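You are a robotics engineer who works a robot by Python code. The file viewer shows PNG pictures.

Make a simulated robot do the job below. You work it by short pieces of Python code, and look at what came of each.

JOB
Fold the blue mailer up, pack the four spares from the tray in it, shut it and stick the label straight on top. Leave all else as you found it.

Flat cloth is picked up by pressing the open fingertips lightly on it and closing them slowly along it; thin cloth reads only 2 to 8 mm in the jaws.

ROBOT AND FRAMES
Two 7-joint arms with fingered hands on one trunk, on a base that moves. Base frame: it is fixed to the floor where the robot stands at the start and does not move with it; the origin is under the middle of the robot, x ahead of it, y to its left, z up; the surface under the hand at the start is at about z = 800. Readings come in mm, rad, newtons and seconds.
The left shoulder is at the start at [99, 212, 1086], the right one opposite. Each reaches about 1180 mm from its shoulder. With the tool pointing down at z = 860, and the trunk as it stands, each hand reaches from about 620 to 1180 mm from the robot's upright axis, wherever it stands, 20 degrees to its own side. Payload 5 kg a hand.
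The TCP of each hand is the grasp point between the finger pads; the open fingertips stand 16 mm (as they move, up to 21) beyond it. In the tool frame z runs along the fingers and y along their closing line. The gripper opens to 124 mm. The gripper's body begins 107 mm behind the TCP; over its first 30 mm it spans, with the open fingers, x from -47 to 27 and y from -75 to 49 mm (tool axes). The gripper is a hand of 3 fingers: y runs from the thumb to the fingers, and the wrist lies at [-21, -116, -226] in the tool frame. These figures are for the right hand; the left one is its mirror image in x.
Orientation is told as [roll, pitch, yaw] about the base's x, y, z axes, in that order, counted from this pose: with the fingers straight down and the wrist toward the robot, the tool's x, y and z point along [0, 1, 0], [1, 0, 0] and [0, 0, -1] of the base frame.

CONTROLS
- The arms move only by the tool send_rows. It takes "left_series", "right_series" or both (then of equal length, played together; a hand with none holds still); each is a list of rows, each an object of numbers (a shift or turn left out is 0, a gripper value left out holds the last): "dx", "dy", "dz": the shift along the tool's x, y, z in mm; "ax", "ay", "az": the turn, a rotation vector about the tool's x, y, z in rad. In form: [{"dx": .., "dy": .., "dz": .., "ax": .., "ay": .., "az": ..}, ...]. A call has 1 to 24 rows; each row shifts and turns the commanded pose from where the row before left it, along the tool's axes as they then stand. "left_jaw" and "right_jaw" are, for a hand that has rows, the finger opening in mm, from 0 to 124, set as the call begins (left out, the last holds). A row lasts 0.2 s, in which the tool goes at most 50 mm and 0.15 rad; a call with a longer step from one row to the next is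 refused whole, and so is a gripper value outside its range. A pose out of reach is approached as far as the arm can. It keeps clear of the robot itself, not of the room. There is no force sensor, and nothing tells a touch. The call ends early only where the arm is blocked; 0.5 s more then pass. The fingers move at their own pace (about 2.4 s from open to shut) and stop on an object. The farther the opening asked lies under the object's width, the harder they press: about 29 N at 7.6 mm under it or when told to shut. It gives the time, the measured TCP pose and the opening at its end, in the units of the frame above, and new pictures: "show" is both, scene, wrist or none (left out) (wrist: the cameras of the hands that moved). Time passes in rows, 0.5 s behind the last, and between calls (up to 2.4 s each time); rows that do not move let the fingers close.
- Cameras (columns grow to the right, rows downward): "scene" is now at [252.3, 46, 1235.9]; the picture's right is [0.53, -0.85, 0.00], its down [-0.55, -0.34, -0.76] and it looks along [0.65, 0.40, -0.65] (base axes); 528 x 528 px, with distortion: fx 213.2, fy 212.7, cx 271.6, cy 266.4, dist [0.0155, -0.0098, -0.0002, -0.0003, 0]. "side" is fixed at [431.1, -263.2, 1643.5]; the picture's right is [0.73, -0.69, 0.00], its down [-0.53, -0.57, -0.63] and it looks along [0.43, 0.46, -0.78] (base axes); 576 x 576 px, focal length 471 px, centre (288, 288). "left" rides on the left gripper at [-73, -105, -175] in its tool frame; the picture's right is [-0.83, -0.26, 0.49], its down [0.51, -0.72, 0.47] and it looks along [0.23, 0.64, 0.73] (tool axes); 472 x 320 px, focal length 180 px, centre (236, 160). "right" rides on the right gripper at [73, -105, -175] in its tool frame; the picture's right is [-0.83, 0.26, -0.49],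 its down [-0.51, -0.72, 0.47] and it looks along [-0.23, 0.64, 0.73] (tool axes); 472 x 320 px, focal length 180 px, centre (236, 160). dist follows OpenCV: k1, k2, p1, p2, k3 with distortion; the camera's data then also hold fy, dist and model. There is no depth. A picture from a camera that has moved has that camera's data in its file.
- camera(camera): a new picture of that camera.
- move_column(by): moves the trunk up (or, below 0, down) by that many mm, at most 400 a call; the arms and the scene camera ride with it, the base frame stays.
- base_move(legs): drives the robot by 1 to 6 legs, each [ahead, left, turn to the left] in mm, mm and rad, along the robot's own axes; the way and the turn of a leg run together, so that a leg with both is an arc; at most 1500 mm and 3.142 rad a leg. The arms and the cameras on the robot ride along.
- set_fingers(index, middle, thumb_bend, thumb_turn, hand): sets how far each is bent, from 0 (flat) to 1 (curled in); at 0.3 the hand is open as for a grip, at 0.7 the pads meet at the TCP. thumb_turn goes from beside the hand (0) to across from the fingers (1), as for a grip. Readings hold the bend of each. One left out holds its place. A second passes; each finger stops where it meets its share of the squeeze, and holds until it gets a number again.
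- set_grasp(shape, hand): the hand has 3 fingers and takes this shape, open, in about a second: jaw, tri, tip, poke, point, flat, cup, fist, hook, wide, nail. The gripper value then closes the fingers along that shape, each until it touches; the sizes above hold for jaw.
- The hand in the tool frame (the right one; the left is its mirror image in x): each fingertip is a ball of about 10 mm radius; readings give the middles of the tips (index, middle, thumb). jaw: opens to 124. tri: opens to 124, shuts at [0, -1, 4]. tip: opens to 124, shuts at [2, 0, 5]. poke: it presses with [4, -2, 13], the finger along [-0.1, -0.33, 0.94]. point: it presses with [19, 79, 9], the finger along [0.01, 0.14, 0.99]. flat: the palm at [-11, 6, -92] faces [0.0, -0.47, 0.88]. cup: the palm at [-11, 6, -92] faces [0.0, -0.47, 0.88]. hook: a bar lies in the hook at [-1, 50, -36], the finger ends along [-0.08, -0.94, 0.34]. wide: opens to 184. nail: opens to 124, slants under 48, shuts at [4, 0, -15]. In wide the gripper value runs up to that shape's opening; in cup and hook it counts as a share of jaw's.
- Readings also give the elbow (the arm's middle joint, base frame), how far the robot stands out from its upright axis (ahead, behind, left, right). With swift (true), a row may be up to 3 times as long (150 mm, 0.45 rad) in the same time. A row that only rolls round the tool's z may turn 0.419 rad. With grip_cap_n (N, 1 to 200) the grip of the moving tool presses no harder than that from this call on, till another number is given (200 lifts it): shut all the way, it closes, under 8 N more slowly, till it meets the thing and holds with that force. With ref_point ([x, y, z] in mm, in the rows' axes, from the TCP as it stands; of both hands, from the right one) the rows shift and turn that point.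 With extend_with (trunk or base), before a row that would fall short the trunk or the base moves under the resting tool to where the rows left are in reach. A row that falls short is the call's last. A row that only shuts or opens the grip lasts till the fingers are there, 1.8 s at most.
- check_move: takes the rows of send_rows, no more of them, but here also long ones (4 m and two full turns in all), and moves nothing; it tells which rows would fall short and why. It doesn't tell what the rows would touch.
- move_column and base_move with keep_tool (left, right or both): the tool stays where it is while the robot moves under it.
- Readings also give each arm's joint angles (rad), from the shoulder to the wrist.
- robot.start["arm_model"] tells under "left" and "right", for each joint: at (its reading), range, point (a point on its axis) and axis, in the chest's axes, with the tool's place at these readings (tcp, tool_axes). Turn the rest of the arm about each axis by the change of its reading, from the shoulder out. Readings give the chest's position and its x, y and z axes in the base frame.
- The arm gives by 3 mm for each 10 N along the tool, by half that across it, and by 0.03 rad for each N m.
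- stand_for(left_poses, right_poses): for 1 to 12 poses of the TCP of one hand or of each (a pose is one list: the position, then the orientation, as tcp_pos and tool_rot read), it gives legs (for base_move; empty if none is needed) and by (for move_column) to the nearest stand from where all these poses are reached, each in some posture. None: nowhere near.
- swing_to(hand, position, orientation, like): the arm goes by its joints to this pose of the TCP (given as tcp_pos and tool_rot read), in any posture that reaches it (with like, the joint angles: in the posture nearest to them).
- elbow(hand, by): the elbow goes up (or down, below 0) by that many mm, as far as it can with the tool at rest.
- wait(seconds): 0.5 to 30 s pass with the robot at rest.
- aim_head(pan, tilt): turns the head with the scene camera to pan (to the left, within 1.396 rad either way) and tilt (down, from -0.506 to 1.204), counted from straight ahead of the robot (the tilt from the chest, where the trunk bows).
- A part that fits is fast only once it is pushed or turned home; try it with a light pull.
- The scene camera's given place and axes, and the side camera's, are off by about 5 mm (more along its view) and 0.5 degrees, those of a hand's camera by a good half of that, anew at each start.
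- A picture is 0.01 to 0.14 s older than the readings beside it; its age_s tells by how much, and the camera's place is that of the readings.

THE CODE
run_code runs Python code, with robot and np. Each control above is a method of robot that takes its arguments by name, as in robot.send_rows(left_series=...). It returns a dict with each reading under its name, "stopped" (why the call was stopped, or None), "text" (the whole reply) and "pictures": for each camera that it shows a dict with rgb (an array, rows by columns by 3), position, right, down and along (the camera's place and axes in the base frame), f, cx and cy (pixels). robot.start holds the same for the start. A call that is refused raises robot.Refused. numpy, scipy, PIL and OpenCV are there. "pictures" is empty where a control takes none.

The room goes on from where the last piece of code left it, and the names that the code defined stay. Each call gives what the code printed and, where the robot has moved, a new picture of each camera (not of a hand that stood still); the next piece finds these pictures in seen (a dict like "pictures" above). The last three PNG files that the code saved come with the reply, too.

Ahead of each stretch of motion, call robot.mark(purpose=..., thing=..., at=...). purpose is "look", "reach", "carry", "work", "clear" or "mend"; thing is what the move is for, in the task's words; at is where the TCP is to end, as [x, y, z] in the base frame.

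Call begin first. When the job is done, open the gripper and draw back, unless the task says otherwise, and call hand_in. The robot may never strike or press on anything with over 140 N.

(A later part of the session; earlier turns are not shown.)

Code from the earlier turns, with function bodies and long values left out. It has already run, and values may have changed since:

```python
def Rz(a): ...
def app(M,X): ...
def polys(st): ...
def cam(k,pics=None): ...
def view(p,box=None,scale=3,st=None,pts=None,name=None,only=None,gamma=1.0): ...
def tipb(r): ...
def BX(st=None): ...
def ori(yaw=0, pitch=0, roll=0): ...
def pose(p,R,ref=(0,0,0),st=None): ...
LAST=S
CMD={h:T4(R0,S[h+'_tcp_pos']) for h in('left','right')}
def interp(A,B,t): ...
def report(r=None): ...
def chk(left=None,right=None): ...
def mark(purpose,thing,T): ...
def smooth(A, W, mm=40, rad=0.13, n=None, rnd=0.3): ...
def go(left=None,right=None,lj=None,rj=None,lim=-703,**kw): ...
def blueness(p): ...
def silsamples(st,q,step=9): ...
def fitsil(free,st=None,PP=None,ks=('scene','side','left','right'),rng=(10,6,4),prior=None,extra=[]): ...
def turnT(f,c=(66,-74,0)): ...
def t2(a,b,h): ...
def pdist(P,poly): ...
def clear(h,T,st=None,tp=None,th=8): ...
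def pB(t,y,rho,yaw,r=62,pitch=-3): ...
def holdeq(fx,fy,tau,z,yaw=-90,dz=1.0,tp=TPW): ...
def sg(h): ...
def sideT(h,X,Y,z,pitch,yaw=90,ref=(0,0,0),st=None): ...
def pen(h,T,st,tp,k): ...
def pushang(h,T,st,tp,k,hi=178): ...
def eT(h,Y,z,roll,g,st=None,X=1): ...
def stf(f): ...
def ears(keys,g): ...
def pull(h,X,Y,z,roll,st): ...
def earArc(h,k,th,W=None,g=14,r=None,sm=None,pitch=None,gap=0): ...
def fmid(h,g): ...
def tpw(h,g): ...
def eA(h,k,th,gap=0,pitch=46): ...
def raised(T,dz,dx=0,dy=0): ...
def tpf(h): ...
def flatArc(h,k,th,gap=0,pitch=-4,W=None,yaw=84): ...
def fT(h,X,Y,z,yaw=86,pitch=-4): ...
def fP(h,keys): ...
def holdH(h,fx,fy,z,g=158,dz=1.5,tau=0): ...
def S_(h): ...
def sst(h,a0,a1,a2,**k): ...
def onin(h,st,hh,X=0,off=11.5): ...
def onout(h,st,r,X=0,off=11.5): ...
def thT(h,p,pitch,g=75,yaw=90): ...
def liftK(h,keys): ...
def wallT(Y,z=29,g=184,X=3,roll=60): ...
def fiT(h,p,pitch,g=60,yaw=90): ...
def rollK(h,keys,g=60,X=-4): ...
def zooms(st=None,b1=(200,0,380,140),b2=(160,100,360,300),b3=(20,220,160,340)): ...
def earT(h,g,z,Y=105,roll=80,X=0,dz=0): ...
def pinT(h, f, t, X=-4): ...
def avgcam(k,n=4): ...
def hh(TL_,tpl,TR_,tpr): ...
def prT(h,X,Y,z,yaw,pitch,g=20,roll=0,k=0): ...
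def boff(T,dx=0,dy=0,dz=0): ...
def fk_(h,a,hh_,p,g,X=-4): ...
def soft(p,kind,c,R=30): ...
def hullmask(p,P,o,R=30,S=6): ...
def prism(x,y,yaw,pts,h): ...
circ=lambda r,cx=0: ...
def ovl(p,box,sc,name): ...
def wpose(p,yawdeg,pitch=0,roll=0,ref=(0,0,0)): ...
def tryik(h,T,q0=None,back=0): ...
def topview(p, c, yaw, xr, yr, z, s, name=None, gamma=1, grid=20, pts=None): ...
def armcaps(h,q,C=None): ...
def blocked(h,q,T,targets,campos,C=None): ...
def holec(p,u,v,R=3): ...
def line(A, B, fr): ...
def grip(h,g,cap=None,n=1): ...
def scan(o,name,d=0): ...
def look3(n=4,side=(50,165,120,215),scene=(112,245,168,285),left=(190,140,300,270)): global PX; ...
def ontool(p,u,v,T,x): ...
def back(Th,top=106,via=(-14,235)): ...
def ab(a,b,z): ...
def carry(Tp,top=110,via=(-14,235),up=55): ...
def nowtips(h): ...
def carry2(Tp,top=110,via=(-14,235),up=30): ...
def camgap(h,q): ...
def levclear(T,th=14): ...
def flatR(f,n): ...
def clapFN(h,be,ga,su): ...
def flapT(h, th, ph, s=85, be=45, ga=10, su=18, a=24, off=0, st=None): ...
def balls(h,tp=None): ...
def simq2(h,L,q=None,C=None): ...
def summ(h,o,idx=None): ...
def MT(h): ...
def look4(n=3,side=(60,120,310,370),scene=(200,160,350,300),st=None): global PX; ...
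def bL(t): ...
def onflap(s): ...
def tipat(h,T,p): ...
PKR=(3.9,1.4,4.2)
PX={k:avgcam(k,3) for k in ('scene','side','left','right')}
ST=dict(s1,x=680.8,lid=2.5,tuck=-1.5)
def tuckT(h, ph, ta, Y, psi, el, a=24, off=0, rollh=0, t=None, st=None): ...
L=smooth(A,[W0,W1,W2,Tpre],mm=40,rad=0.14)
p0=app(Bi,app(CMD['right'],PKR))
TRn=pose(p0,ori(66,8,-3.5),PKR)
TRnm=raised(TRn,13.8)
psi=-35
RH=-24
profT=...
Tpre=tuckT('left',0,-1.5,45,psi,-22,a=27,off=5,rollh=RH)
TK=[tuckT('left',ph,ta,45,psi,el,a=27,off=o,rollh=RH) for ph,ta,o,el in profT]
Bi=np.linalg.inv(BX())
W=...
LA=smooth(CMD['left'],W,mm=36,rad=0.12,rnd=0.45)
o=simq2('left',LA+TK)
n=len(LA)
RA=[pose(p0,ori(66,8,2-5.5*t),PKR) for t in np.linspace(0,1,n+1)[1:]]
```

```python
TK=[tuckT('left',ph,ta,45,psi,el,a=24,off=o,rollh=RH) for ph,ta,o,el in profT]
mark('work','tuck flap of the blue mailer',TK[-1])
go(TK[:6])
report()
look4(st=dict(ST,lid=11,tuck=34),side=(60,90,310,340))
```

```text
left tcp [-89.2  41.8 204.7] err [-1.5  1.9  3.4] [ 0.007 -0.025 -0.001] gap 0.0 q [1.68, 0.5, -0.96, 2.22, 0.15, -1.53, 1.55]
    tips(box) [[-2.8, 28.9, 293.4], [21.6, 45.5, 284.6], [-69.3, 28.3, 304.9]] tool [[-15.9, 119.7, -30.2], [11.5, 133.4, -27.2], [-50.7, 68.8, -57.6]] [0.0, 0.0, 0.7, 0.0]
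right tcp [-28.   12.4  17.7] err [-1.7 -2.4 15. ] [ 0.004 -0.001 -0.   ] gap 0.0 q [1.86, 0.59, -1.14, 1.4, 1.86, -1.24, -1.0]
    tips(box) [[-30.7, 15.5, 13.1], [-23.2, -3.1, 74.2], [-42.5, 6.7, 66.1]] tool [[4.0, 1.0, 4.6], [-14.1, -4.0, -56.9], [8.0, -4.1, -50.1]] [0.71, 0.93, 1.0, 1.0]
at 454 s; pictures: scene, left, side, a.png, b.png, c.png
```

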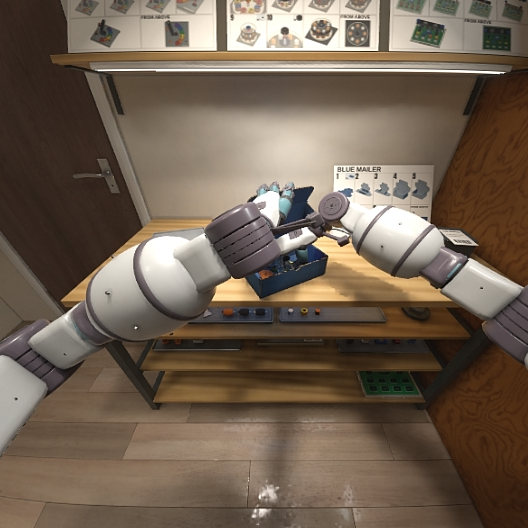

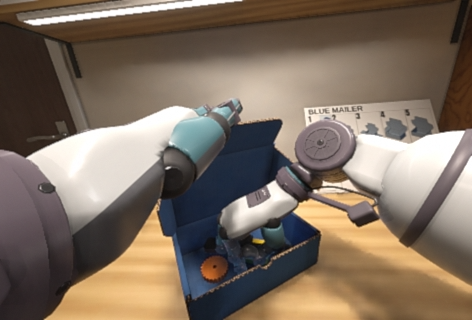

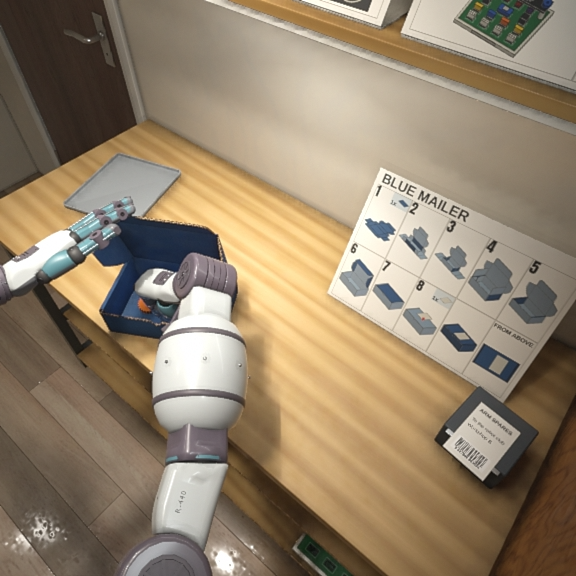

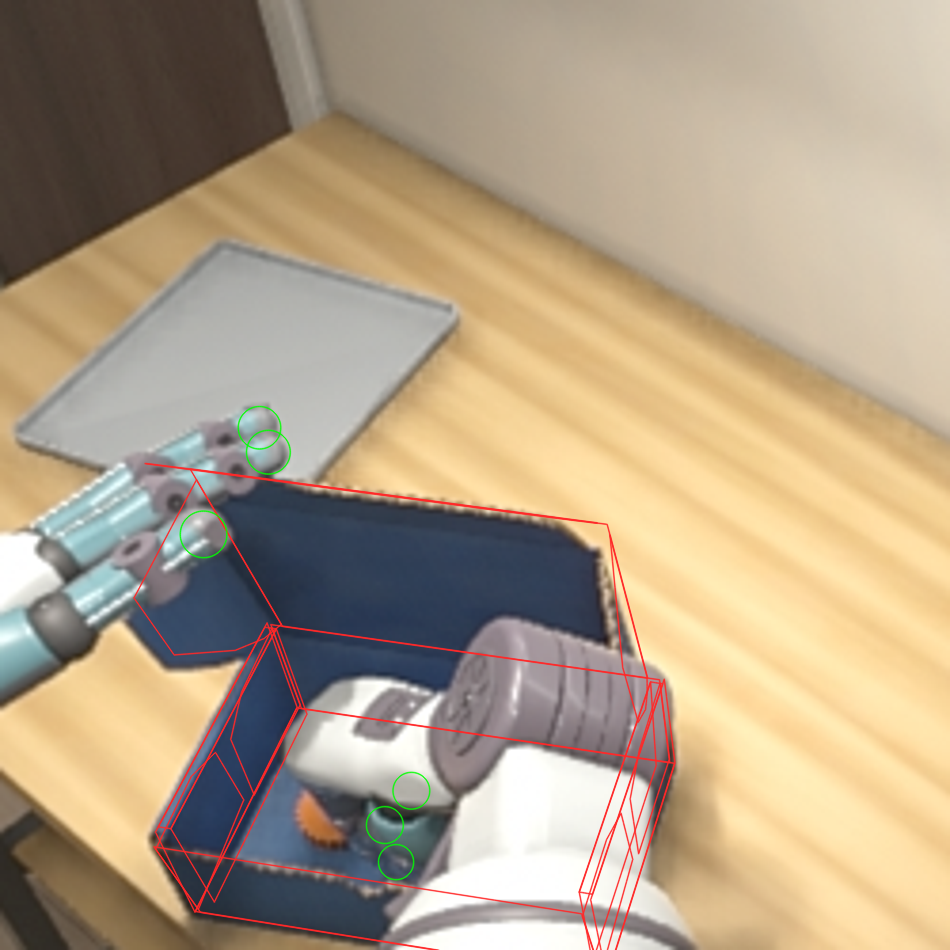

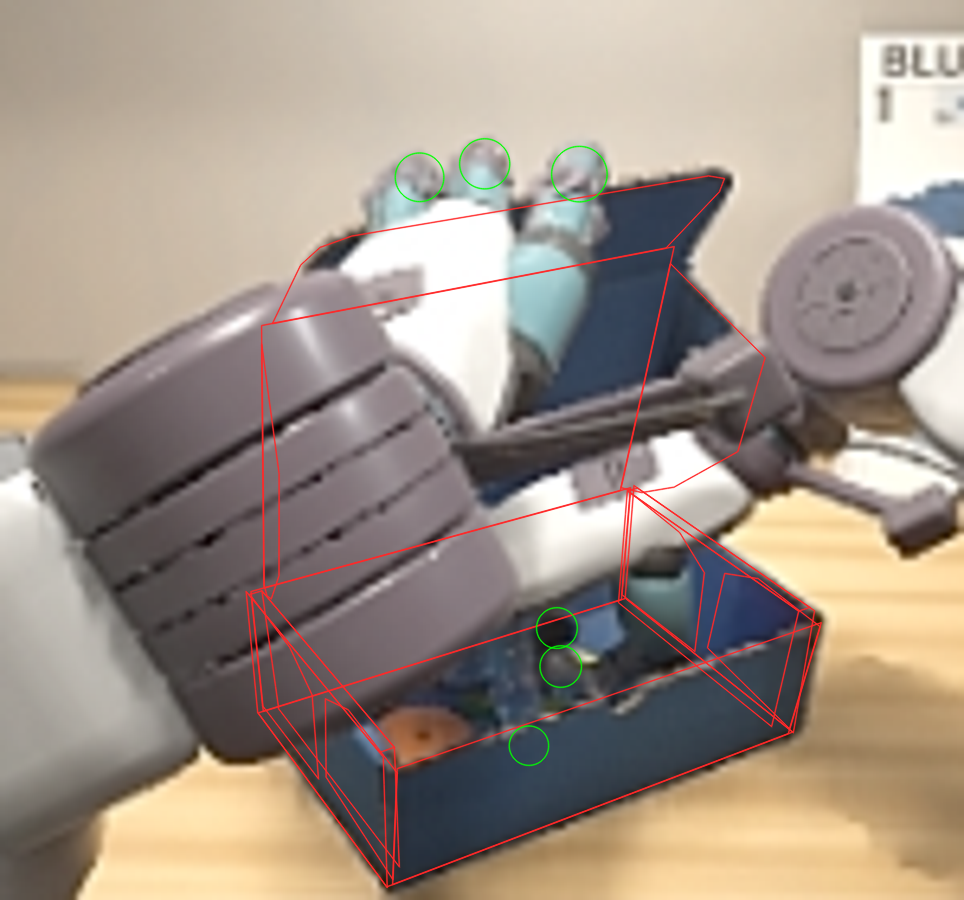

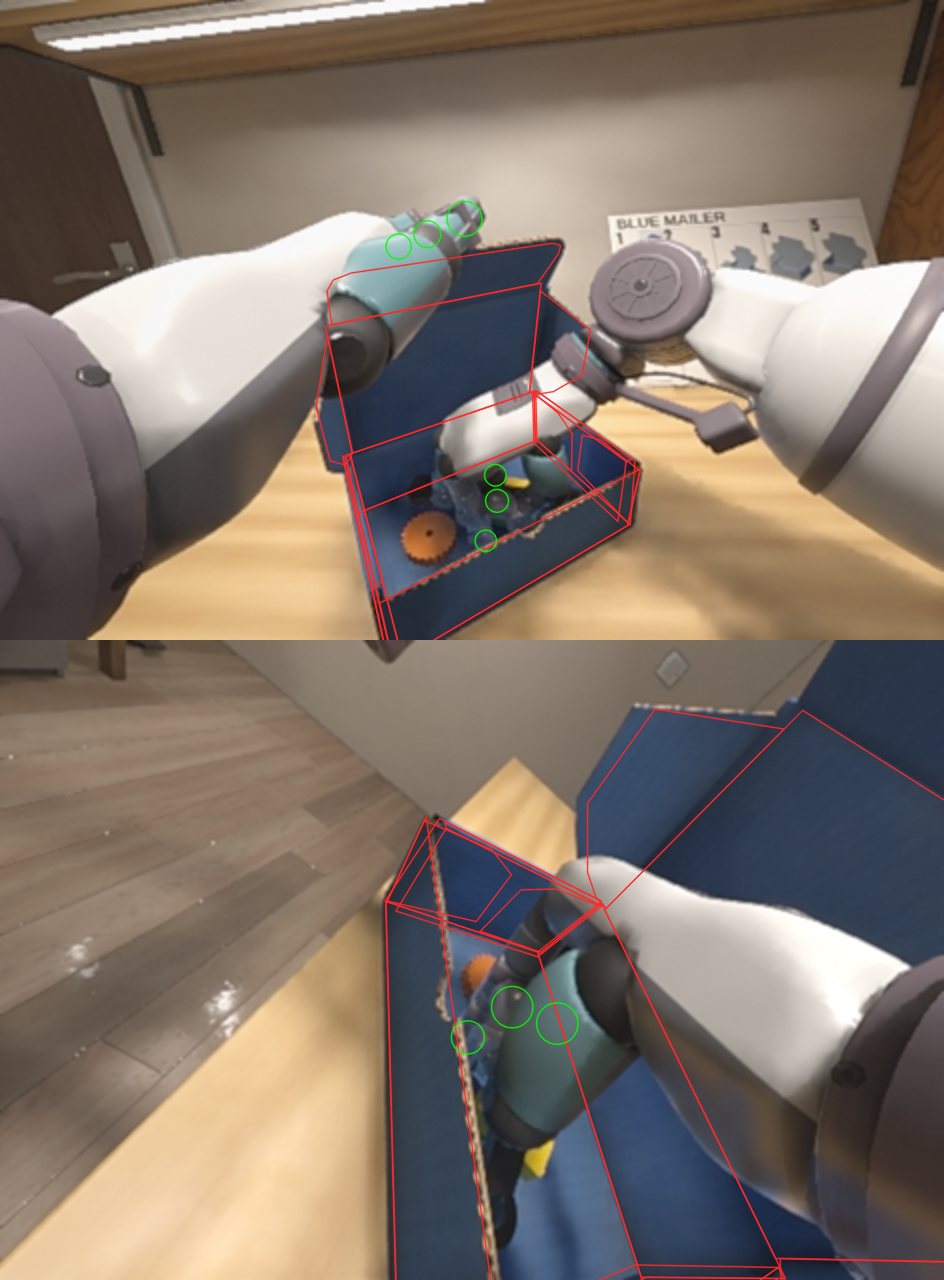

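```python
s1=fitsil(['x','y','yaw','lid','tuck','dL','dR'],st=dict(ST,lid=15,tuck=24),prior={'x':2,'y':2,'yaw':.01,'lid':5,'tuck':8,'dL':3,'dR':3},rng=(5,4,3))
view(cam('side',PX),(60,160,280,350),4.5,name='a.png',st=s1,pts=tipb(LAST),gamma=0.7)
a=view(cam('left',PX),(140,80,360,320),4,st=s1,gamma=0.7,name='b.png')
print(np.round(app(Bi,polys(s1)['tuck'])))
```

```text
x=680.3(0) y=353.1(0) yaw=0.630(0.004) lid=16.8(0) tuck=21.1(1) dL=73.4(1) dR=73.2(3) | n 381 med 0.42
[[  33.  105.  221.]
 [   2.  105.  261.]
 [  -5.  100.  271.]
 [  -8.   88.  275.]
 [  -9.  -86.  275.]
 [  -6.  -99.  271.]
 [   2. -104.  261.]
 [  33. -104.  221.]]
at 454 s; pictures: a.png, b.png
```

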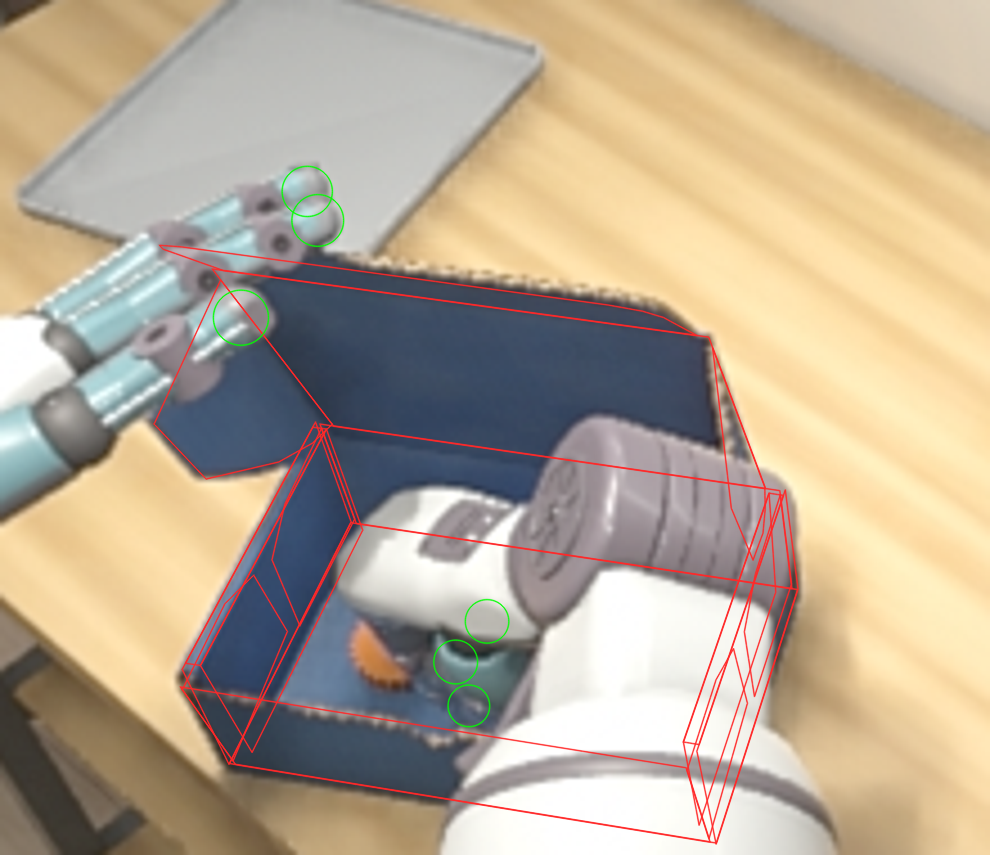

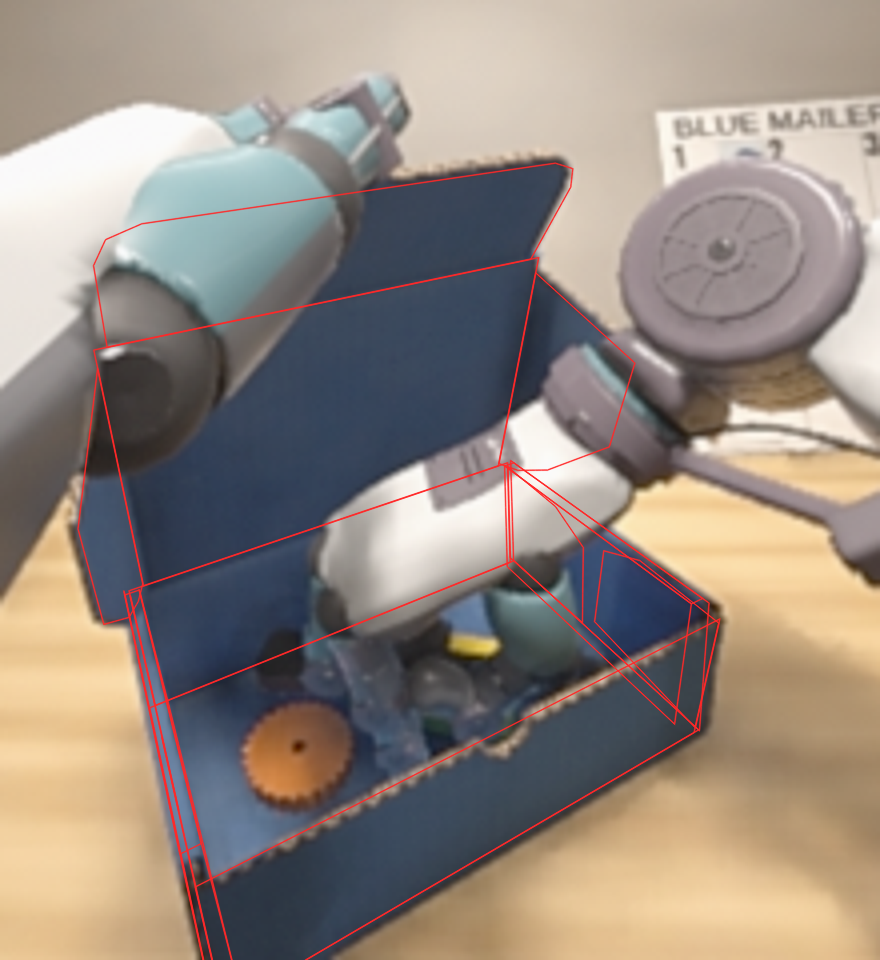

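```python
ST.update(x=680.5,y=352.9,yaw=0.631); Bi=np.linalg.inv(BX())
prof2=[(13.5,33,-9,-7,4),(12,45,-10,-3,4),(10.5,57,-9,-1,3),(9,68,-8,-1,2),(8,78,-8,-1,1)]
TK2=[raised(tuckT('left',ph,ta,45,psi,el,a=26,off=o,rollh=RH),0,dx) for ph,ta,o,el,dx in prof2]
print(summ('left',simq2('left',TK2)))
for T,(ph,ta,*_) in zip(TK2,prof2):
    st=dict(ST,lid=ph+2,tuck=ta); print(ph,ta,np.round(app(Bi,app(T,MT('left')))),clear('left',raised(T,5),st=st,tp='flat',th=16),hh(T,'flat',TRnm,'poke'),'|R',clear('right',TRnm,st=st,tp='poke',th=20))
go(TK2)
report()
look4(st=dict(ST,lid=8,tuck=78),side=(60,120,310,370))
s1=fitsil(['x','y','yaw','lid','tuck'],st=dict(ST,lid=10,tuck=74),prior={'x':2,'y':2,'yaw':.01,'lid':5,'tuck':8,'dL':3,'dR':3},rng=(5,4,3))
```

```text
e0.000 m0.28 elbY441 elbZ49..74 cam110 [1.57, 0.56, -1.08, 2.22, -0.12, -1.37, 1.57]
13.5 33 [ 22.  45. 267.] tuck:mid-2,idx+3 Lth-Rwrist +83 |R base:idx+0 F:th+8 tuck:wrist+16 bench:idx+4
12 45 [ 19.  45. 260.] tuck:mid-4,idx+1 Lth-Rwrist +76 |R base:idx+0 F:th+8 tuck:wrist+9 bench:idx+4
10.5 57 [ 16.  45. 252.] tuck:mid-3,idx+2 Lth-Rwrist +72 |R base:idx+0 F:th+8 tuck:wrist+5 bench:idx+4
9 68 [ 15.  45. 243.] tuck:mid-2,idx+3 Lth-Rcuff +69 |R base:idx+0 F:th+8 tuck:wrist+4 bench:idx+4
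8 78 [ 15.  45. 233.] tuck:mid-2,idx+3 Lth-Rcuff +63 |R base:idx+0 F:th+8 tuck:cuff+18,wrist+5 bench:idx+4
left tcp [-82.7  40.  143.4] err [-0.7 -0.8  2.6] [ 0.008 -0.017  0.001] gap 0.0 q [1.58, 0.56, -1.09, 2.22, -0.14, -1.38, 1.56]
    tips(box) [[-14.0, 26.4, 246.3], [12.9, 44.6, 234.4], [-81.5, 26.5, 245.6]] tool [[-15.9, 119.7, -30.2], [16.6, 129.0, -22.9], [-50.7, 68.8, -57.6]] [0.0, 0.01, 0.7, 0.0]
right tcp [-27.7  12.1  17.8] err [-1.5 -2.3 15.1] [ 0.006 -0.002  0.003] gap 0.0 q [1.86, 0.59, -1.14, 1.4, 1.86, -1.24, -1.0]
    tips(box) [[-30.4, 15.1, 13.2], [-22.9, -3.5, 74.2], [-42.3, 6.2, 66.2]] tool [[4.0, 1.0, 4.6], [-14.1, -4.0, -56.9], [8.0, -4.1, -50.1]] [0.71, 0.93, 1.0, 1.0]
x=680.2(0) y=353.2(0) yaw=0.629(0.003) lid=8.6(0) tuck=84.7(0) | n 412 med 0.35
at 455 s; pictures: scene, left, side, a.png, b.png, c.png
```

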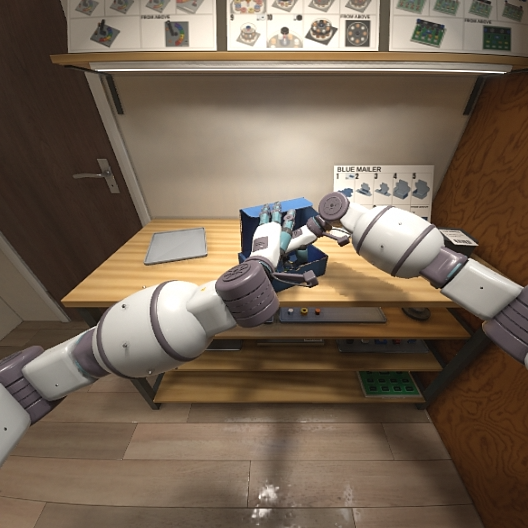

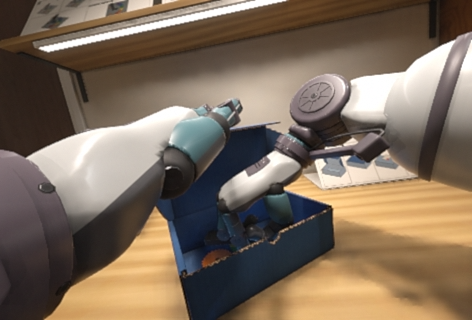

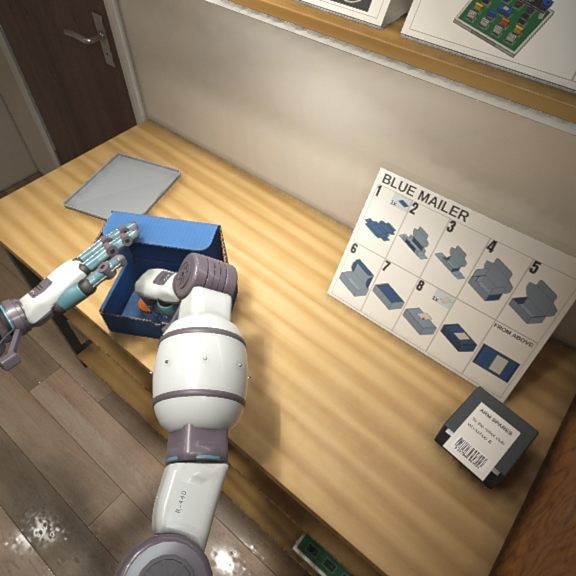

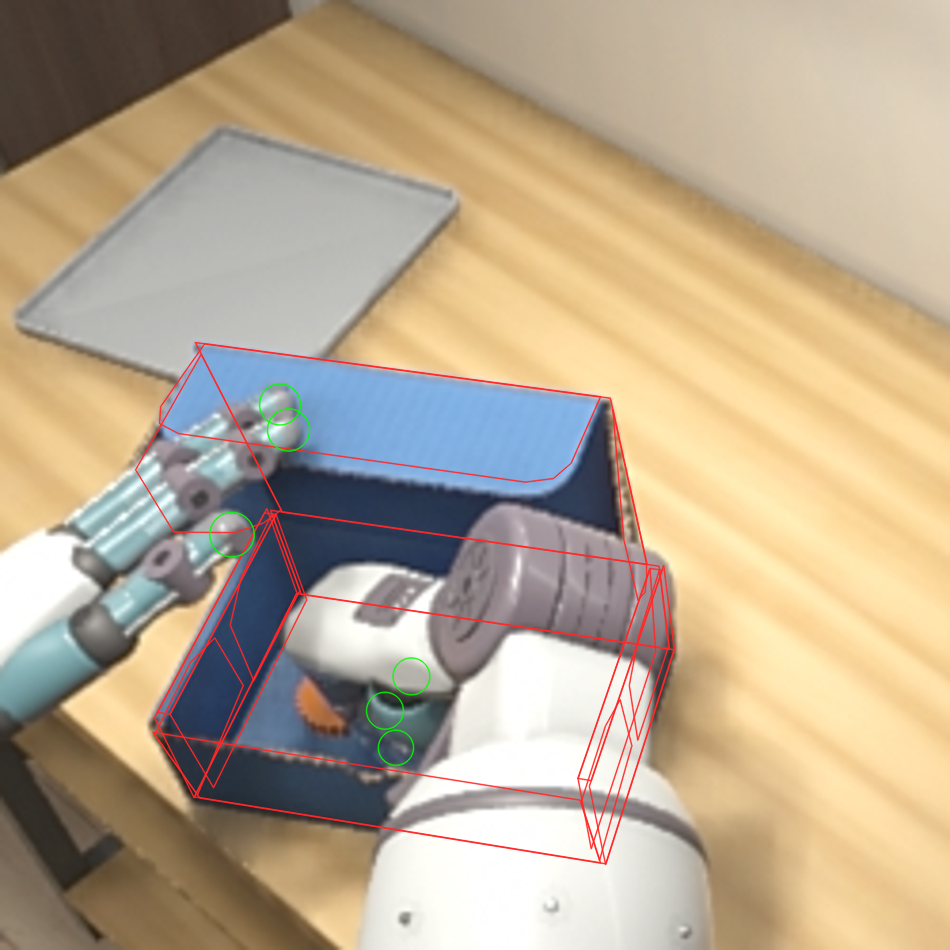

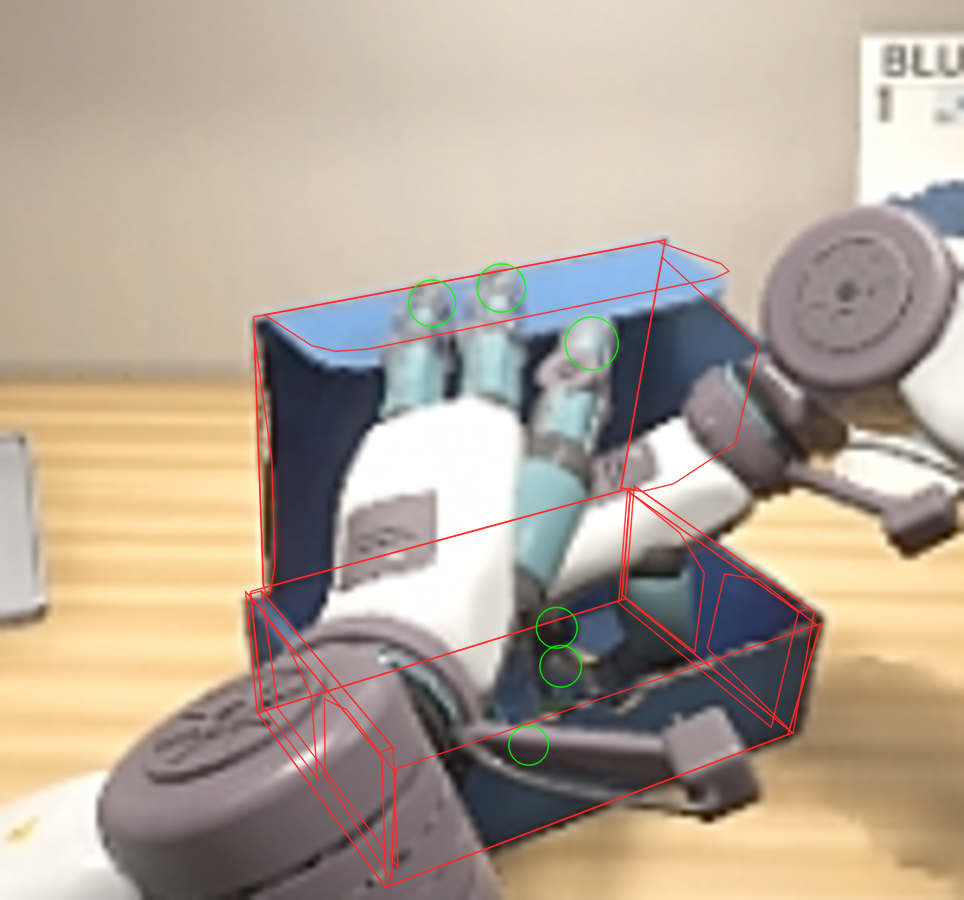

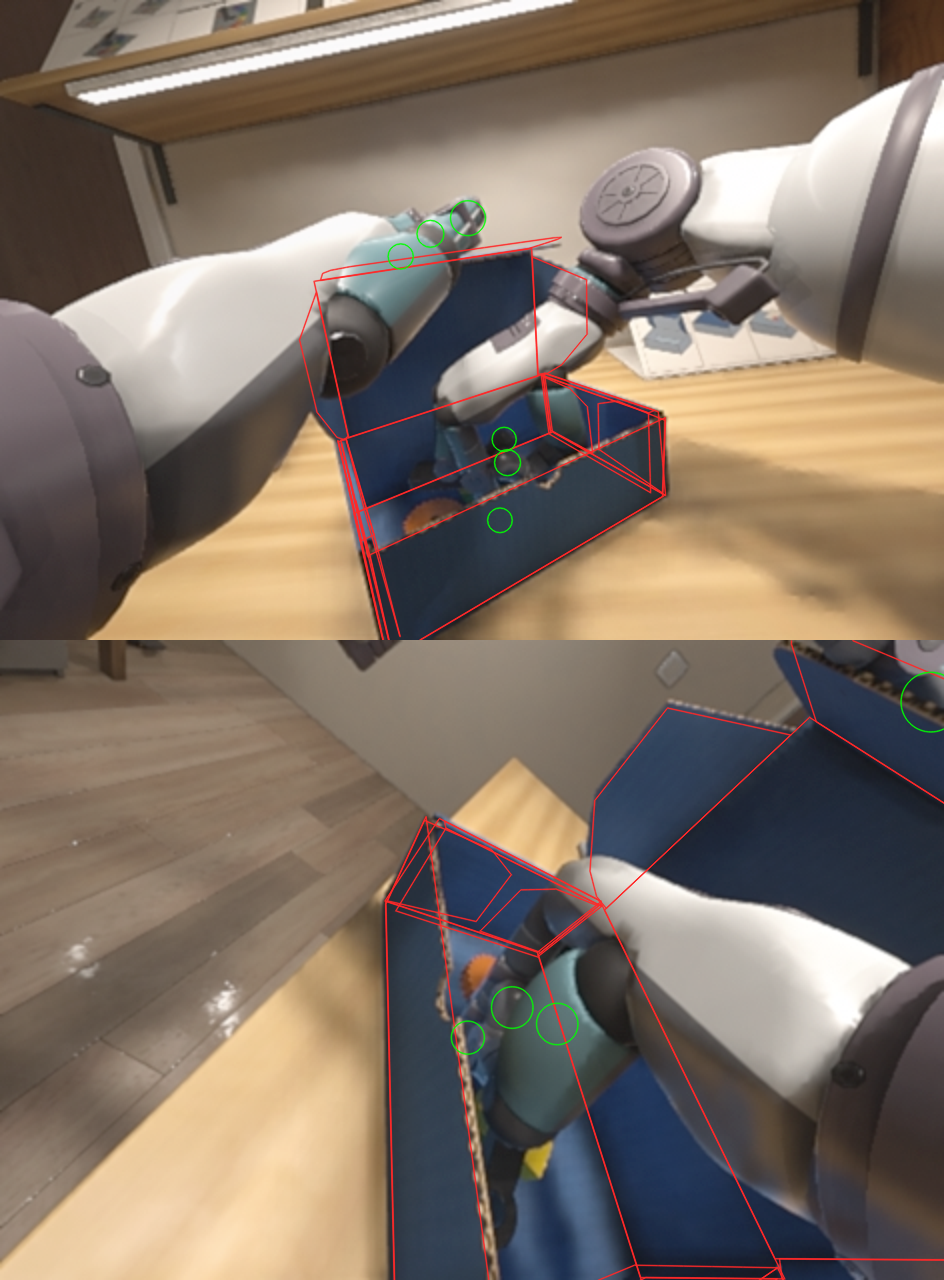

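```python
ST.update(x=680.3,y=353.1,yaw=0.630,lid=8.5,tuck=49); Bi=np.linalg.inv(BX())
def shifted(st,dx=0,dy=0,dyaw=0):
    s=dict(st); d=Rz(st['yaw'])@np.array([dx,dy,0.]); s['x']+=d[0]; s['y']+=d[1]; s['yaw']+=dyaw; return s
def sqz(h,be,ga,su,prof,s=108,a=32,st=None):
    return [flapT(h,th,ph,s,be,ga,su,a,off,st=shifted(st or ST,dx,0,dyaw)) for th,ph,off,dx,dyaw in prof]
profS=[(73,8.5,12,0,0),(80,8.5,0,0,0),(92,8.5,0,0,0),(101,9,0,0,0),(103,16,0,-3,0),(103,25,0,-6,0),(103,35,0,-7,0),(103,45,0,-3,-.03),(103,54,0,7,-.06),(103,61,0,20,-.1)]
for h,opts in(('left',[(40,15,12),(30,15,12),(45,20,12),(35,25,12)]),('right',[(42,20,10),(30,20,10),(25,15,10),(30,10,10)])):
    for be,ga,su in opts:
        S=sqz(h,be,ga,su,profS); LL=smooth(CMD[h],[raised(CMD[h],60,-20),S[0]])+S
        o=simq2(h,LL); print(h,be,ga,su,summ(h,o[-len(S):]))
        for i in(0,3,6,9):
            th,ph,off,dx,dyaw=profS[i]; st=dict(shifted(ST,dx,0,dyaw),lid=ph,dL=th,dR=th)
            print('      ',np.round(app(Bi,app(S[i],MT(h)))),clear(h,S[i],st=st,tp='flat',th=14))
```

```text
left 40 15 12 e0.000 m0.12 elbY368 elbZ-103..-68 cam110 [1.07, 0.46, -0.57, 2.36, 0.17, -1.14, 2.34]
       [ 36. 140. 181.] dL:mid+9,idx+13
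       [ 26. 113. 179.] dL:mid-2,idx+4
       [-20. 112. 146.] lid:idx+10 tuck:idx+13 dL:mid-2,idx-3
       [ -3. 115. 100.] lid:idx-2 tuck:idx+11 dL:mid-3,idx-7 oL:mid+14 sL:mid+12 iL:mid+12
left 30 15 12 e0.000 m0.16 elbY315 elbZ-111..-76 cam110 [1.1, 0.35, -0.65, 2.33, -0.09, -1.29, 2.43]
       [ 36. 140. 181.] dL:mid+9,idx+12
       [ 26. 113. 179.] dL:mid-3,idx+4
       [-20. 112. 146.] lid:idx+10 tuck:idx+12 dL:mid-3,idx-4
       [ -3. 115. 100.] lid:idx-2 tuck:idx+9 dL:mid-3,idx-9 oL:mid+14 sL:mid+12 iL:mid+12
left 45 20 12 e0.000 m0.12 elbY384 elbZ-88..-50 cam110 [1.11, 0.48, -0.51, 2.35, 0.39, -1.2, 2.24]
       [ 36. 140. 181.] dL:mid+9,idx+12
       [ 26. 113. 179.] dL:mid-2,idx+3
       [-20. 112. 146.] lid:idx+9 tuck:idx+11 dL:mid-2,idx-6
       [ -3. 115. 100.] lid:idx-3 tuck:idx+10 dL:mid-2,idx-9 oL:mid+14 sL:mid+12 iL:mid+12
left 35 25 12 e0.000 m0.17 elbY329 elbZ-81..-41 cam110 [1.2, 0.37, -0.59, 2.33, 0.21, -1.46, 2.37]
       [ 36. 140. 181.] dL:mid+9,idx+10
       [ 26. 113. 179.] dL:mid-3,idx+0
       [-20. 112. 146.] lid:idx+6 tuck:idx+9 dL:mid-3,idx-9
       [ -3. 115. 100.] lid:idx-5 tuck:idx+7 dL:mid-3,idx-8 oL:mid+14 sL:mid+12 iL:mid+12
right 42 20 10 e0.000 m0.45 elbY-594 elbZ172..204 cam110 [1.71, 1.05, -1.06, 1.69, 2.36, -0.82, 0.69]
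       [  36. -140.  181.] dR:mid+9,idx+11
       [  26. -113.  179.] dR:mid-2,idx+2
       [ -20. -112.  146.] lid:idx+9 tuck:idx+11 dR:mid-2,idx-6
       [ -26. -108.  100.] lid:idx-2 tuck:idx+9 dR:mid-2,idx-10 oR:mid+14 sR:mid+12 iR:mid+12
right 30 20 10 e0.000 m0.58 elbY-611 elbZ200..214 cam110 [1.8, 1.12, -1.23, 1.86, 2.17, -0.5, 0.97]
       [  36. -140.  181.] dR:mid+9,idx+10
       [  26. -113.  179.] dR:mid-3,idx+2
       [ -20. -112.  146.] lid:idx+8 tuck:idx+10 dR:mid-3,idx-7
       [ -26. -108.  100.] lid:idx-3 tuck:idx+6 dR:mid-3,idx-9 sR:mid+12 iR:mid+12
right 25 15 10 e0.000 m0.57 elbY-617 elbZ195..207 cam110 [1.78, 1.14, -1.27, 1.93, 2.16, -0.3, 0.97]
       [  36. -140.  181.] dR:mid+9,idx+11
       [  26. -113.  179.] dR:mid-3,idx+3
       [ -20. -112.  146.] lid:idx+10 tuck:idx+12 dR:mid-3,idx-5
       [ -26. -108.  100.] lid:idx-2 tuck:idx+6 dR:mid-3,idx-10 oR:mid+14 sR:mid+12 iR:mid+12
right 30 10 10 e0.000 m0.43 elbY-605 elbZ138..166 cam110 [1.51, 1.08, -0.96, 1.85, 2.36, -0.45, 0.66]
       [  36. -140.  181.] dR:mid+9,idx+12
       [  26. -113.  179.] dR:mid-3,idx+5
       [ -20. -112.  146.] lid:idx+13 tuck:idx+13 dR:mid-3,idx-2
       [ -26. -108.  100.] lid:idx+0 tuck:idx+9 dR:mid-3,idx-8 oR:mid+13 sR:mid+12 iR:mid+12
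at 455 s; pictures: none, as the robot has not moved
```

```python
profS=[(73,8.5,12,0,0),(80,8.5,0,0,0),(92,8.5,0,0,0),(102,9,0,0,0),(103,16,0,-3,0),(103,25,0,-6,0),(102,35,0,-7,0),(101,45,0,-3,-.02),(100,54,0,7,-.05),(99,61,0,20,-.08)]
for h,opts in(('left',[(30,5,25),(30,10,35),(40,5,30),(40,10,35),(40,0,25),(25,10,40)]),('right',[(42,5,30),(42,10,35),(35,5,30),(35,10,40),(42,0,25),(48,10,35)])):
    for be,ga,su in opts:
        S=sqz(h,be,ga,su,profS,s=110,a=29); LL=smooth(CMD[h],[raised(CMD[h],60,-20),S[0]])+S
        o=simq2(h,LL); print(h,be,ga,su,summ(h,o[-len(S):]))
        for i in(3,6,9):
            th,ph,off,dx,dyaw=profS[i]; st=dict(shifted(ST,dx,0,dyaw),lid=ph,dL=th,dR=th)
            print('      ',np.round(app(Bi,app(S[i],MT(h)))),clear(h,S[i],st=st,tp='flat',th=12))
```

```text
left 30 5 25 e0.000 m0.17 elbY279 elbZ-159..-118 cam110 [0.91, 0.25, -0.58, 2.32, -0.32, -1.02, 2.57]
       [ 23. 112. 180.] dL:mid-3,idx+11
       [-24. 112. 146.] dL:mid-3,idx+5
       [ -8. 117.  98.] lid:idx+6 dL:mid-3,idx+2 oL:mid+11 sL:mid+11 iL:mid+11
left 30 10 35 e0.000 m0.16 elbY230 elbZ-165..-119 cam110 [0.92, 0.13, -0.5, 2.34, -0.23, -1.12, 2.57]
       [ 23. 112. 180.] dL:mid-3,idx+12
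       [-24. 112. 146.] dL:mid-3,idx+6
       [ -8. 117.  98.] lid:idx+7 dL:mid-3,idx+5 sL:mid+12 iL:mid+12
left 40 5 30 e0.000 m0.12 elbY318 elbZ-155..-117 cam110 [0.89, 0.34, -0.48, 2.35, -0.02, -0.89, 2.52]
       [ 23. 112. 180.] dL:mid-2
       [-24. 112. 146.] dL:mid-3,idx+7
       [ -8. 117.  98.] lid:idx+8 dL:mid-3,idx+5 oL:mid+11 sL:mid+11 iL:mid+12
left 40 10 35 e0.000 m0.11 elbY289 elbZ-156..-112 cam110 [0.92, 0.27, -0.43, 2.37, 0.07, -1.04, 2.51]
       [ 23. 112. 180.] dL:mid-2,idx+11
       [-24. 112. 146.] dL:mid-3,idx+6
       [ -8. 117.  98.] lid:idx+7 dL:mid-3,idx+5 sL:mid+12 iL:mid+12
left 40 0 25 e0.000 m0.13 elbY341 elbZ-157..-120 cam110 [0.85, 0.39, -0.51, 2.33, -0.13, -0.75, 2.54]
       [ 23. 112. 180.] dL:mid-2
       [-24. 112. 146.] dL:mid-2,idx+8
       [ -8. 117.  98.] lid:idx+9 dL:mid-3,idx+5 oL:mid+10 sL:mid+10 iL:mid+11
left 25 10 40 e0.000 m0.19 elbY190 elbZ-168..-124 cam110 [0.91, 0.04, -0.51, 2.31, -0.38, -1.14, 2.66]
       [ 23. 112. 180.] dL:mid-3
       [-24. 112. 146.] dL:mid-3,idx+8
       [ -8. 117.  98.] lid:idx+9 dL:mid-3,idx+8
right 42 5 30 e0.000 m0.32 elbY-560 elbZ57..127 cam110 [1.32, 0.9, -0.59, 1.63, 2.43, -0.88, 0.83]
       [  23. -112.  180.] dR:mid-2
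       [ -24. -112.  146.] dR:mid-2,idx+7
       [ -27. -111.   98.] lid:idx+8 dR:mid-3,idx+6 oR:mid+11 sR:mid+11 iR:mid+12
right 42 10 35 e0.000 m0.35 elbY-574 elbZ95..155 cam110 [1.43, 0.95, -0.72, 1.65, 2.43, -0.85, 0.97]
       [  23. -112.  180.] dR:mid-2,idx+11
       [ -24. -112.  146.] dR:mid-3,idx+6
       [ -27. -111.   98.] lid:idx+7 dR:mid-3,idx+5 sR:mid+12 iR:mid+12
right 35 5 30 e0.000 m0.34 elbY-578 elbZ69..128 cam110 [1.3, 0.96, -0.64, 1.75, 2.42, -0.67, 0.86]
       [  23. -112.  180.] dR:mid-3
       [ -24. -112.  146.] dR:mid-3,idx+7
       [ -27. -111.   98.] lid:idx+8 dR:mid-3,idx+5 oR:mid+11 sR:mid+11 iR:mid+12
right 35 10 40 e0.000 m0.38 elbY-590 elbZ110..159 cam110 [1.44, 1.01, -0.79, 1.76, 2.41, -0.63, 1.11]
       [  23. -112.  180.] dR:mid-3
       [ -24. -112.  146.] dR:mid-3,idx+8
       [ -27. -111.   98.] lid:idx+9 dR:mid-3,idx+8 sR:mid+12 iR:mid+12
right 42 0 25 e0.000 m0.29 elbY-543 elbZ22..100 cam110 [1.23, 0.83, -0.49, 1.61, 2.43, -0.93, 0.68]
       [  23. -112.  180.] dR:mid-2
       [ -24. -112.  146.] dR:mid-2,idx+8
       [ -27. -111.   98.] lid:idx+9 dR:mid-3,idx+6 oR:mid+10 sR:mid+10 iR:mid+11
right 48 10 35 e0.000 m0.33 elbY-556 elbZ86..157 cam110 [1.45, 0.9, -0.69, 1.54, 2.44, -1.03, 0.94]
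       [  23. -112.  180.] dR:mid-2,idx+11
       [ -24. -112.  146.] lid:idx+11 dR:mid-2,idx+6
       [ -27. -111.   98.] lid:idx+6 dR:mid-3,idx+5 sR:mid+12 iR:mid+12
at 455 s; pictures: none, as the robot has not moved
```

```python
PL=(35,12,32); PR=(38,10,35)
SL_=sqz('left',*PL,profS,s=110,a=29); SR_=sqz('right',*PR,profS,s=110,a=29)
Tend=raised(tuckT('left',7.5,91,45,psi,-1,a=27,off=-6,rollh=RH),0,1)
print('crease end',np.round(app(Bi,app(Tend,MT('left')))))
c0=Tend; S0=SL_[0]
W=[tipat('left',interp(c0,S0,0.08),(16,52,255)),tipat('left',interp(c0,S0,0.25),(14,85,282)),tipat('left',interp(c0,S0,0.55),(14,150,268)),tipat('left',interp(c0,S0,0.9),(26,158,205)),S0]
LB=[Tend,Tend]+smooth(Tend,W,mm=36,rad=0.125,rnd=0.45)
print(len(LB),summ('left',simq2('left',LB)))
# right: out of the box, to a place for the shape change
S0r=SR_[0]; Tch=raised(S0r,25,-75,-70)
c=CMD['right']
Wr=[raised(c,60,-2),raised(c,118,-12,-8),raised(interp(raised(c,125,-20,-10),Tch,0.5),15),Tch]
RB=smooth(c,Wr,mm=36,rad=0.125,rnd=0.4); nw=6
RB=[c]*nw+RB; print(len(RB),summ('right',simq2('right',RB)))
n=max(len(LB),len(RB))
for i in range(n):
    a=LB[min(i,len(LB)-1)]; b=RB[min(i,len(RB)-1)]
    print(i,np.round(app(Bi,app(a,MT('left')))),clear('left',a,tp='flat',th=12),'|',np.round(app(Bi,app(b,PKR))),clear('right',b,tp='poke',th=16),'|',hh(a,'flat',b,'poke'))
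for tp in('poke',60,124,'flat'): print(tp,clear('right',Tch,tp=tp if isinstance(tp,str) else tpw('right',tp),th=60))
```

```text
crease end [ 17.  45. 224.]
16 e0.000 m0.11 elbY323 elbZ-106..44 cam110 [1.16, 0.23, -0.44, 2.35, -0.0, -1.34, 2.56]
29 e0.000 m0.28 elbY-589 elbZ151..211 cam73 [1.7, 1.02, -0.84, 1.44, 2.58, -1.05, 0.98]
0 [ 17.  45. 224.]  | [-29.  17.  -2.] base:idx-8 F:th+7 bench:idx-10 | Lth-Rcuff +66
1 [ 17.  45. 224.]  | [-29.  17.  -2.] base:idx-8 F:th+7 bench:idx-10 | Lth-Rcuff +66
2 [ 16.  52. 250.] tuck:mid-7,idx+1 | [-29.  17.  -2.] base:idx-8 F:th+7 bench:idx-10 | Lth-Rwrist +87
3 [ 16.  64. 265.] tuck:mid-7,idx+5 | [-29.  17.  -2.] base:idx-8 F:th+7 bench:idx-10 | Lth-Rwrist +111
4 [ 15.  79. 275.] tuck:mid+2 | [-29.  17.  -2.] base:idx-8 F:th+7 bench:idx-10 | Lth-Rwrist +136
5 [ 16.  94. 279.] tuck:mid+8 | [-29.  17.  -2.] base:idx-8 F:th+7 bench:idx-10 | Lidx-Rcuff +157
6 [ 16. 110. 278.]  | [-30.  17.  34.] F:th+12 | Lmid-Rpalm +136
7 [ 17. 126. 275.]  | [-33.  16.  69.]  | Lmid-Ridx +117
8 [ 17. 139. 269.]  | [-39.  10. 103.]  | Lmid-Ridx +109
9 [ 18. 148. 260.]  | [-46.  -0. 124.] tuck:palm+16 | Lidx-Ridx +120
10 [ 20. 154. 250.]  | [-52. -10. 138.] tuck:mid+13,palm+8 | Lidx-Ridx +138
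11 [ 23. 158. 237.]  | [-58. -19. 151.] tuck:mid+5,palm+3 | Lidx-Ridx +158
12 [ 25. 159. 224.]  | [-64. -29. 162.] tuck:idx+16,mid+1,palm+1 | Lmid-Ridx +177
13 [ 27. 158. 211.]  | [-69. -38. 173.] tuck:idx+16,mid-1,palm+1 | Lmid-Ridx +190
14 [ 28. 153. 198.]  | [-74. -47. 184.] tuck:mid+2,palm+9 | Lmid-Rmid +202
15 [ 33. 141. 182.] dL:mid+9 | [-79. -57. 195.] tuck:mid+11 | Lmid-Ridx +207
16 [ 33. 141. 182.] dL:mid+9 | [-84. -66. 205.]  | Lmid-Ridx +219
17 [ 33. 141. 182.] dL:mid+9 | [-89. -76. 215.]  | Lmid-Ridx +231
18 [ 33. 141. 182.] dL:mid+9 | [-94. -85. 224.]  | Lmid-Ridx +242
19 [ 33. 141. 182.] dL:mid+9 | [-98. -95. 233.]  | Lmid-Ridx +254
20 [ 33. 141. 182.] dL:mid+9 | [-103. -104.  241.]  | Lmid-Ridx +266
21 [ 33. 141. 182.] dL:mid+9 | [-107. -114.  249.]  | Lmid-Ridx +278
22 [ 33. 141. 182.] dL:mid+9 | [-111. -124.  256.]  | Lmid-Ridx +290
23 [ 33. 141. 182.] dL:mid+9 | [-116. -133.  263.]  | Lmid-Ridx +302
24 [ 33. 141. 182.] dL:mid+9 | [-120. -143.  270.]  | Lmid-Ridx +314
25 [ 33. 141. 182.] dL:mid+9 | [-124. -153.  277.]  | Lmid-Ridx +326
26 [ 33. 141. 182.] dL:mid+9 | [-128. -163.  284.]  | Lmid-Ridx +338
27 [ 33. 141. 182.] dL:mid+9 | [-132. -172.  291.]  | Lmid-Ridx +350
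28 [ 33. 141. 182.] dL:mid+9 | [-137. -182.  298.]  | Lmid-Ridx +363
poke 
60 
124 
flat
at 455 s; pictures: none, as the robot has not moved
```

```python
def at(T,p,ref=(0,0,0)): U=T.copy(); U[:3,3]+=app(BX(),p)-app(T,ref); return U
c=CMD['right']
Tch=at(interp(c,S0r,0.6),(-135,-135,215))
Wr=[raised(c,60,-2),raised(c,116,-14,-8),at(interp(c,S0r,0.12),(-82,-35,140)),Tch]
RB=[c]*5+smooth(c,Wr,mm=38,rad=0.135,rnd=0.4); print(len(RB),summ('right',simq2('right',RB)))
for i in range(5,len(RB)):
    a=LB[min(i,len(LB)-1)]; b=RB[i]
    print(i,np.round(app(Bi,app(b,PKR))),clear('right',b,tp='poke',th=22),'|',hh(a,'flat',b,'poke'))
for tp in('poke',30,60,124,184,'flat'): print(tp,clear('right',Tch,tp=tp if isinstance(tp,str) else tpw('right',tp),th=70))
RC=smooth(Tch,[raised(interp(Tch,S0r,0.7),0,-15,-25),S0r],mm=36,rad=0.13,rnd=0.45)
for b in RC: print(np.round(app(Bi,app(b,MT('right')))),clear('right',b,tp='flat',th=25))
print(summ('right',simq2('right',RB+RC)))
chk(LB+[LB[-1]]*(len(RB)-len(LB)),RB)
```

```text
19 e0.000 m0.36 elbY-527 elbZ151..204 cam73 [1.87, 0.83, -0.99, 1.19, 2.5, -1.42, 0.02]
5 [-30.  17.  36.] F:th+13 tuck:wrist+19 | Lmid-Rpalm +126
6 [-34.  15.  73.]  | Lmid-Rpalm +108
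7 [-44.   8. 108.]  | Lidx-Ridx +102
8 [-64. -11. 126.]  | Lidx-Ridx +125
9 [-78. -26. 136.]  | Lidx-Ridx +155
10 [-87. -39. 145.]  | Lidx-Ridx +182
11 [-95. -51. 154.]  | Lidx-Ridx +208
12 [-101.  -62.  163.]  | Lmid-Ridx +227
13 [-107.  -73.  172.]  | Lmid-Ridx +242
14 [-113.  -84.  181.]  | Lmid-Ridx +255
15 [-118.  -96.  190.]  | Lmid-Ridx +261
16 [-124. -107.  199.]  | Lmid-Ridx +274
17 [-129. -118.  208.]  | Lmid-Ridx +287
18 [-135. -130.  217.]  | Lmid-Ridx +300
poke 
30 dR:midP+68,midD+68
60 dR:midP+62,midD+62
124 tuck:idxP+70,idxD+63,idxT+66 dR:idxD+62,idxT+64,midP+58,midD+49,midT+52
184 tuck:idxD+45,idxT+40,midD+59,midT+56 dR:idxD+48,idxT+43,midP+67,midD+31,midT+25
flat lid:mid+53,idx+68 tuck:mid+41,idx+30 dR:mid+14,idx+46
[   4. -143.  210.] dR:mid+13
[   9. -151.  206.] dR:mid+17
[  12. -158.  202.] dR:mid+22
[  14. -163.  197.] 
[  16. -166.  193.] 
[  19. -164.  189.] 
[  26. -155.  185.] dR:mid+20
[  33. -141.  182.] dR:mid+9
e0.000 m0.31 elbY-550 elbZ151..204 cam73 [1.74, 0.89, -0.91, 1.45, 2.5, -0.91, 1.01]
every row is in reach
left fingertips at the last pose, as now bent (base frame): [[618.0, 498.0, 1013.0], [625.0, 482.0, 982.0], [572.0, 503.0, 1062.0]]
right fingertips at the last pose, as now bent (base frame): [[648.0, 168.0, 1017.0], [692.0, 123.0, 1022.0], [681.0, 132.0, 1039.0]]
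at 455 s; pictures: scene, side
```

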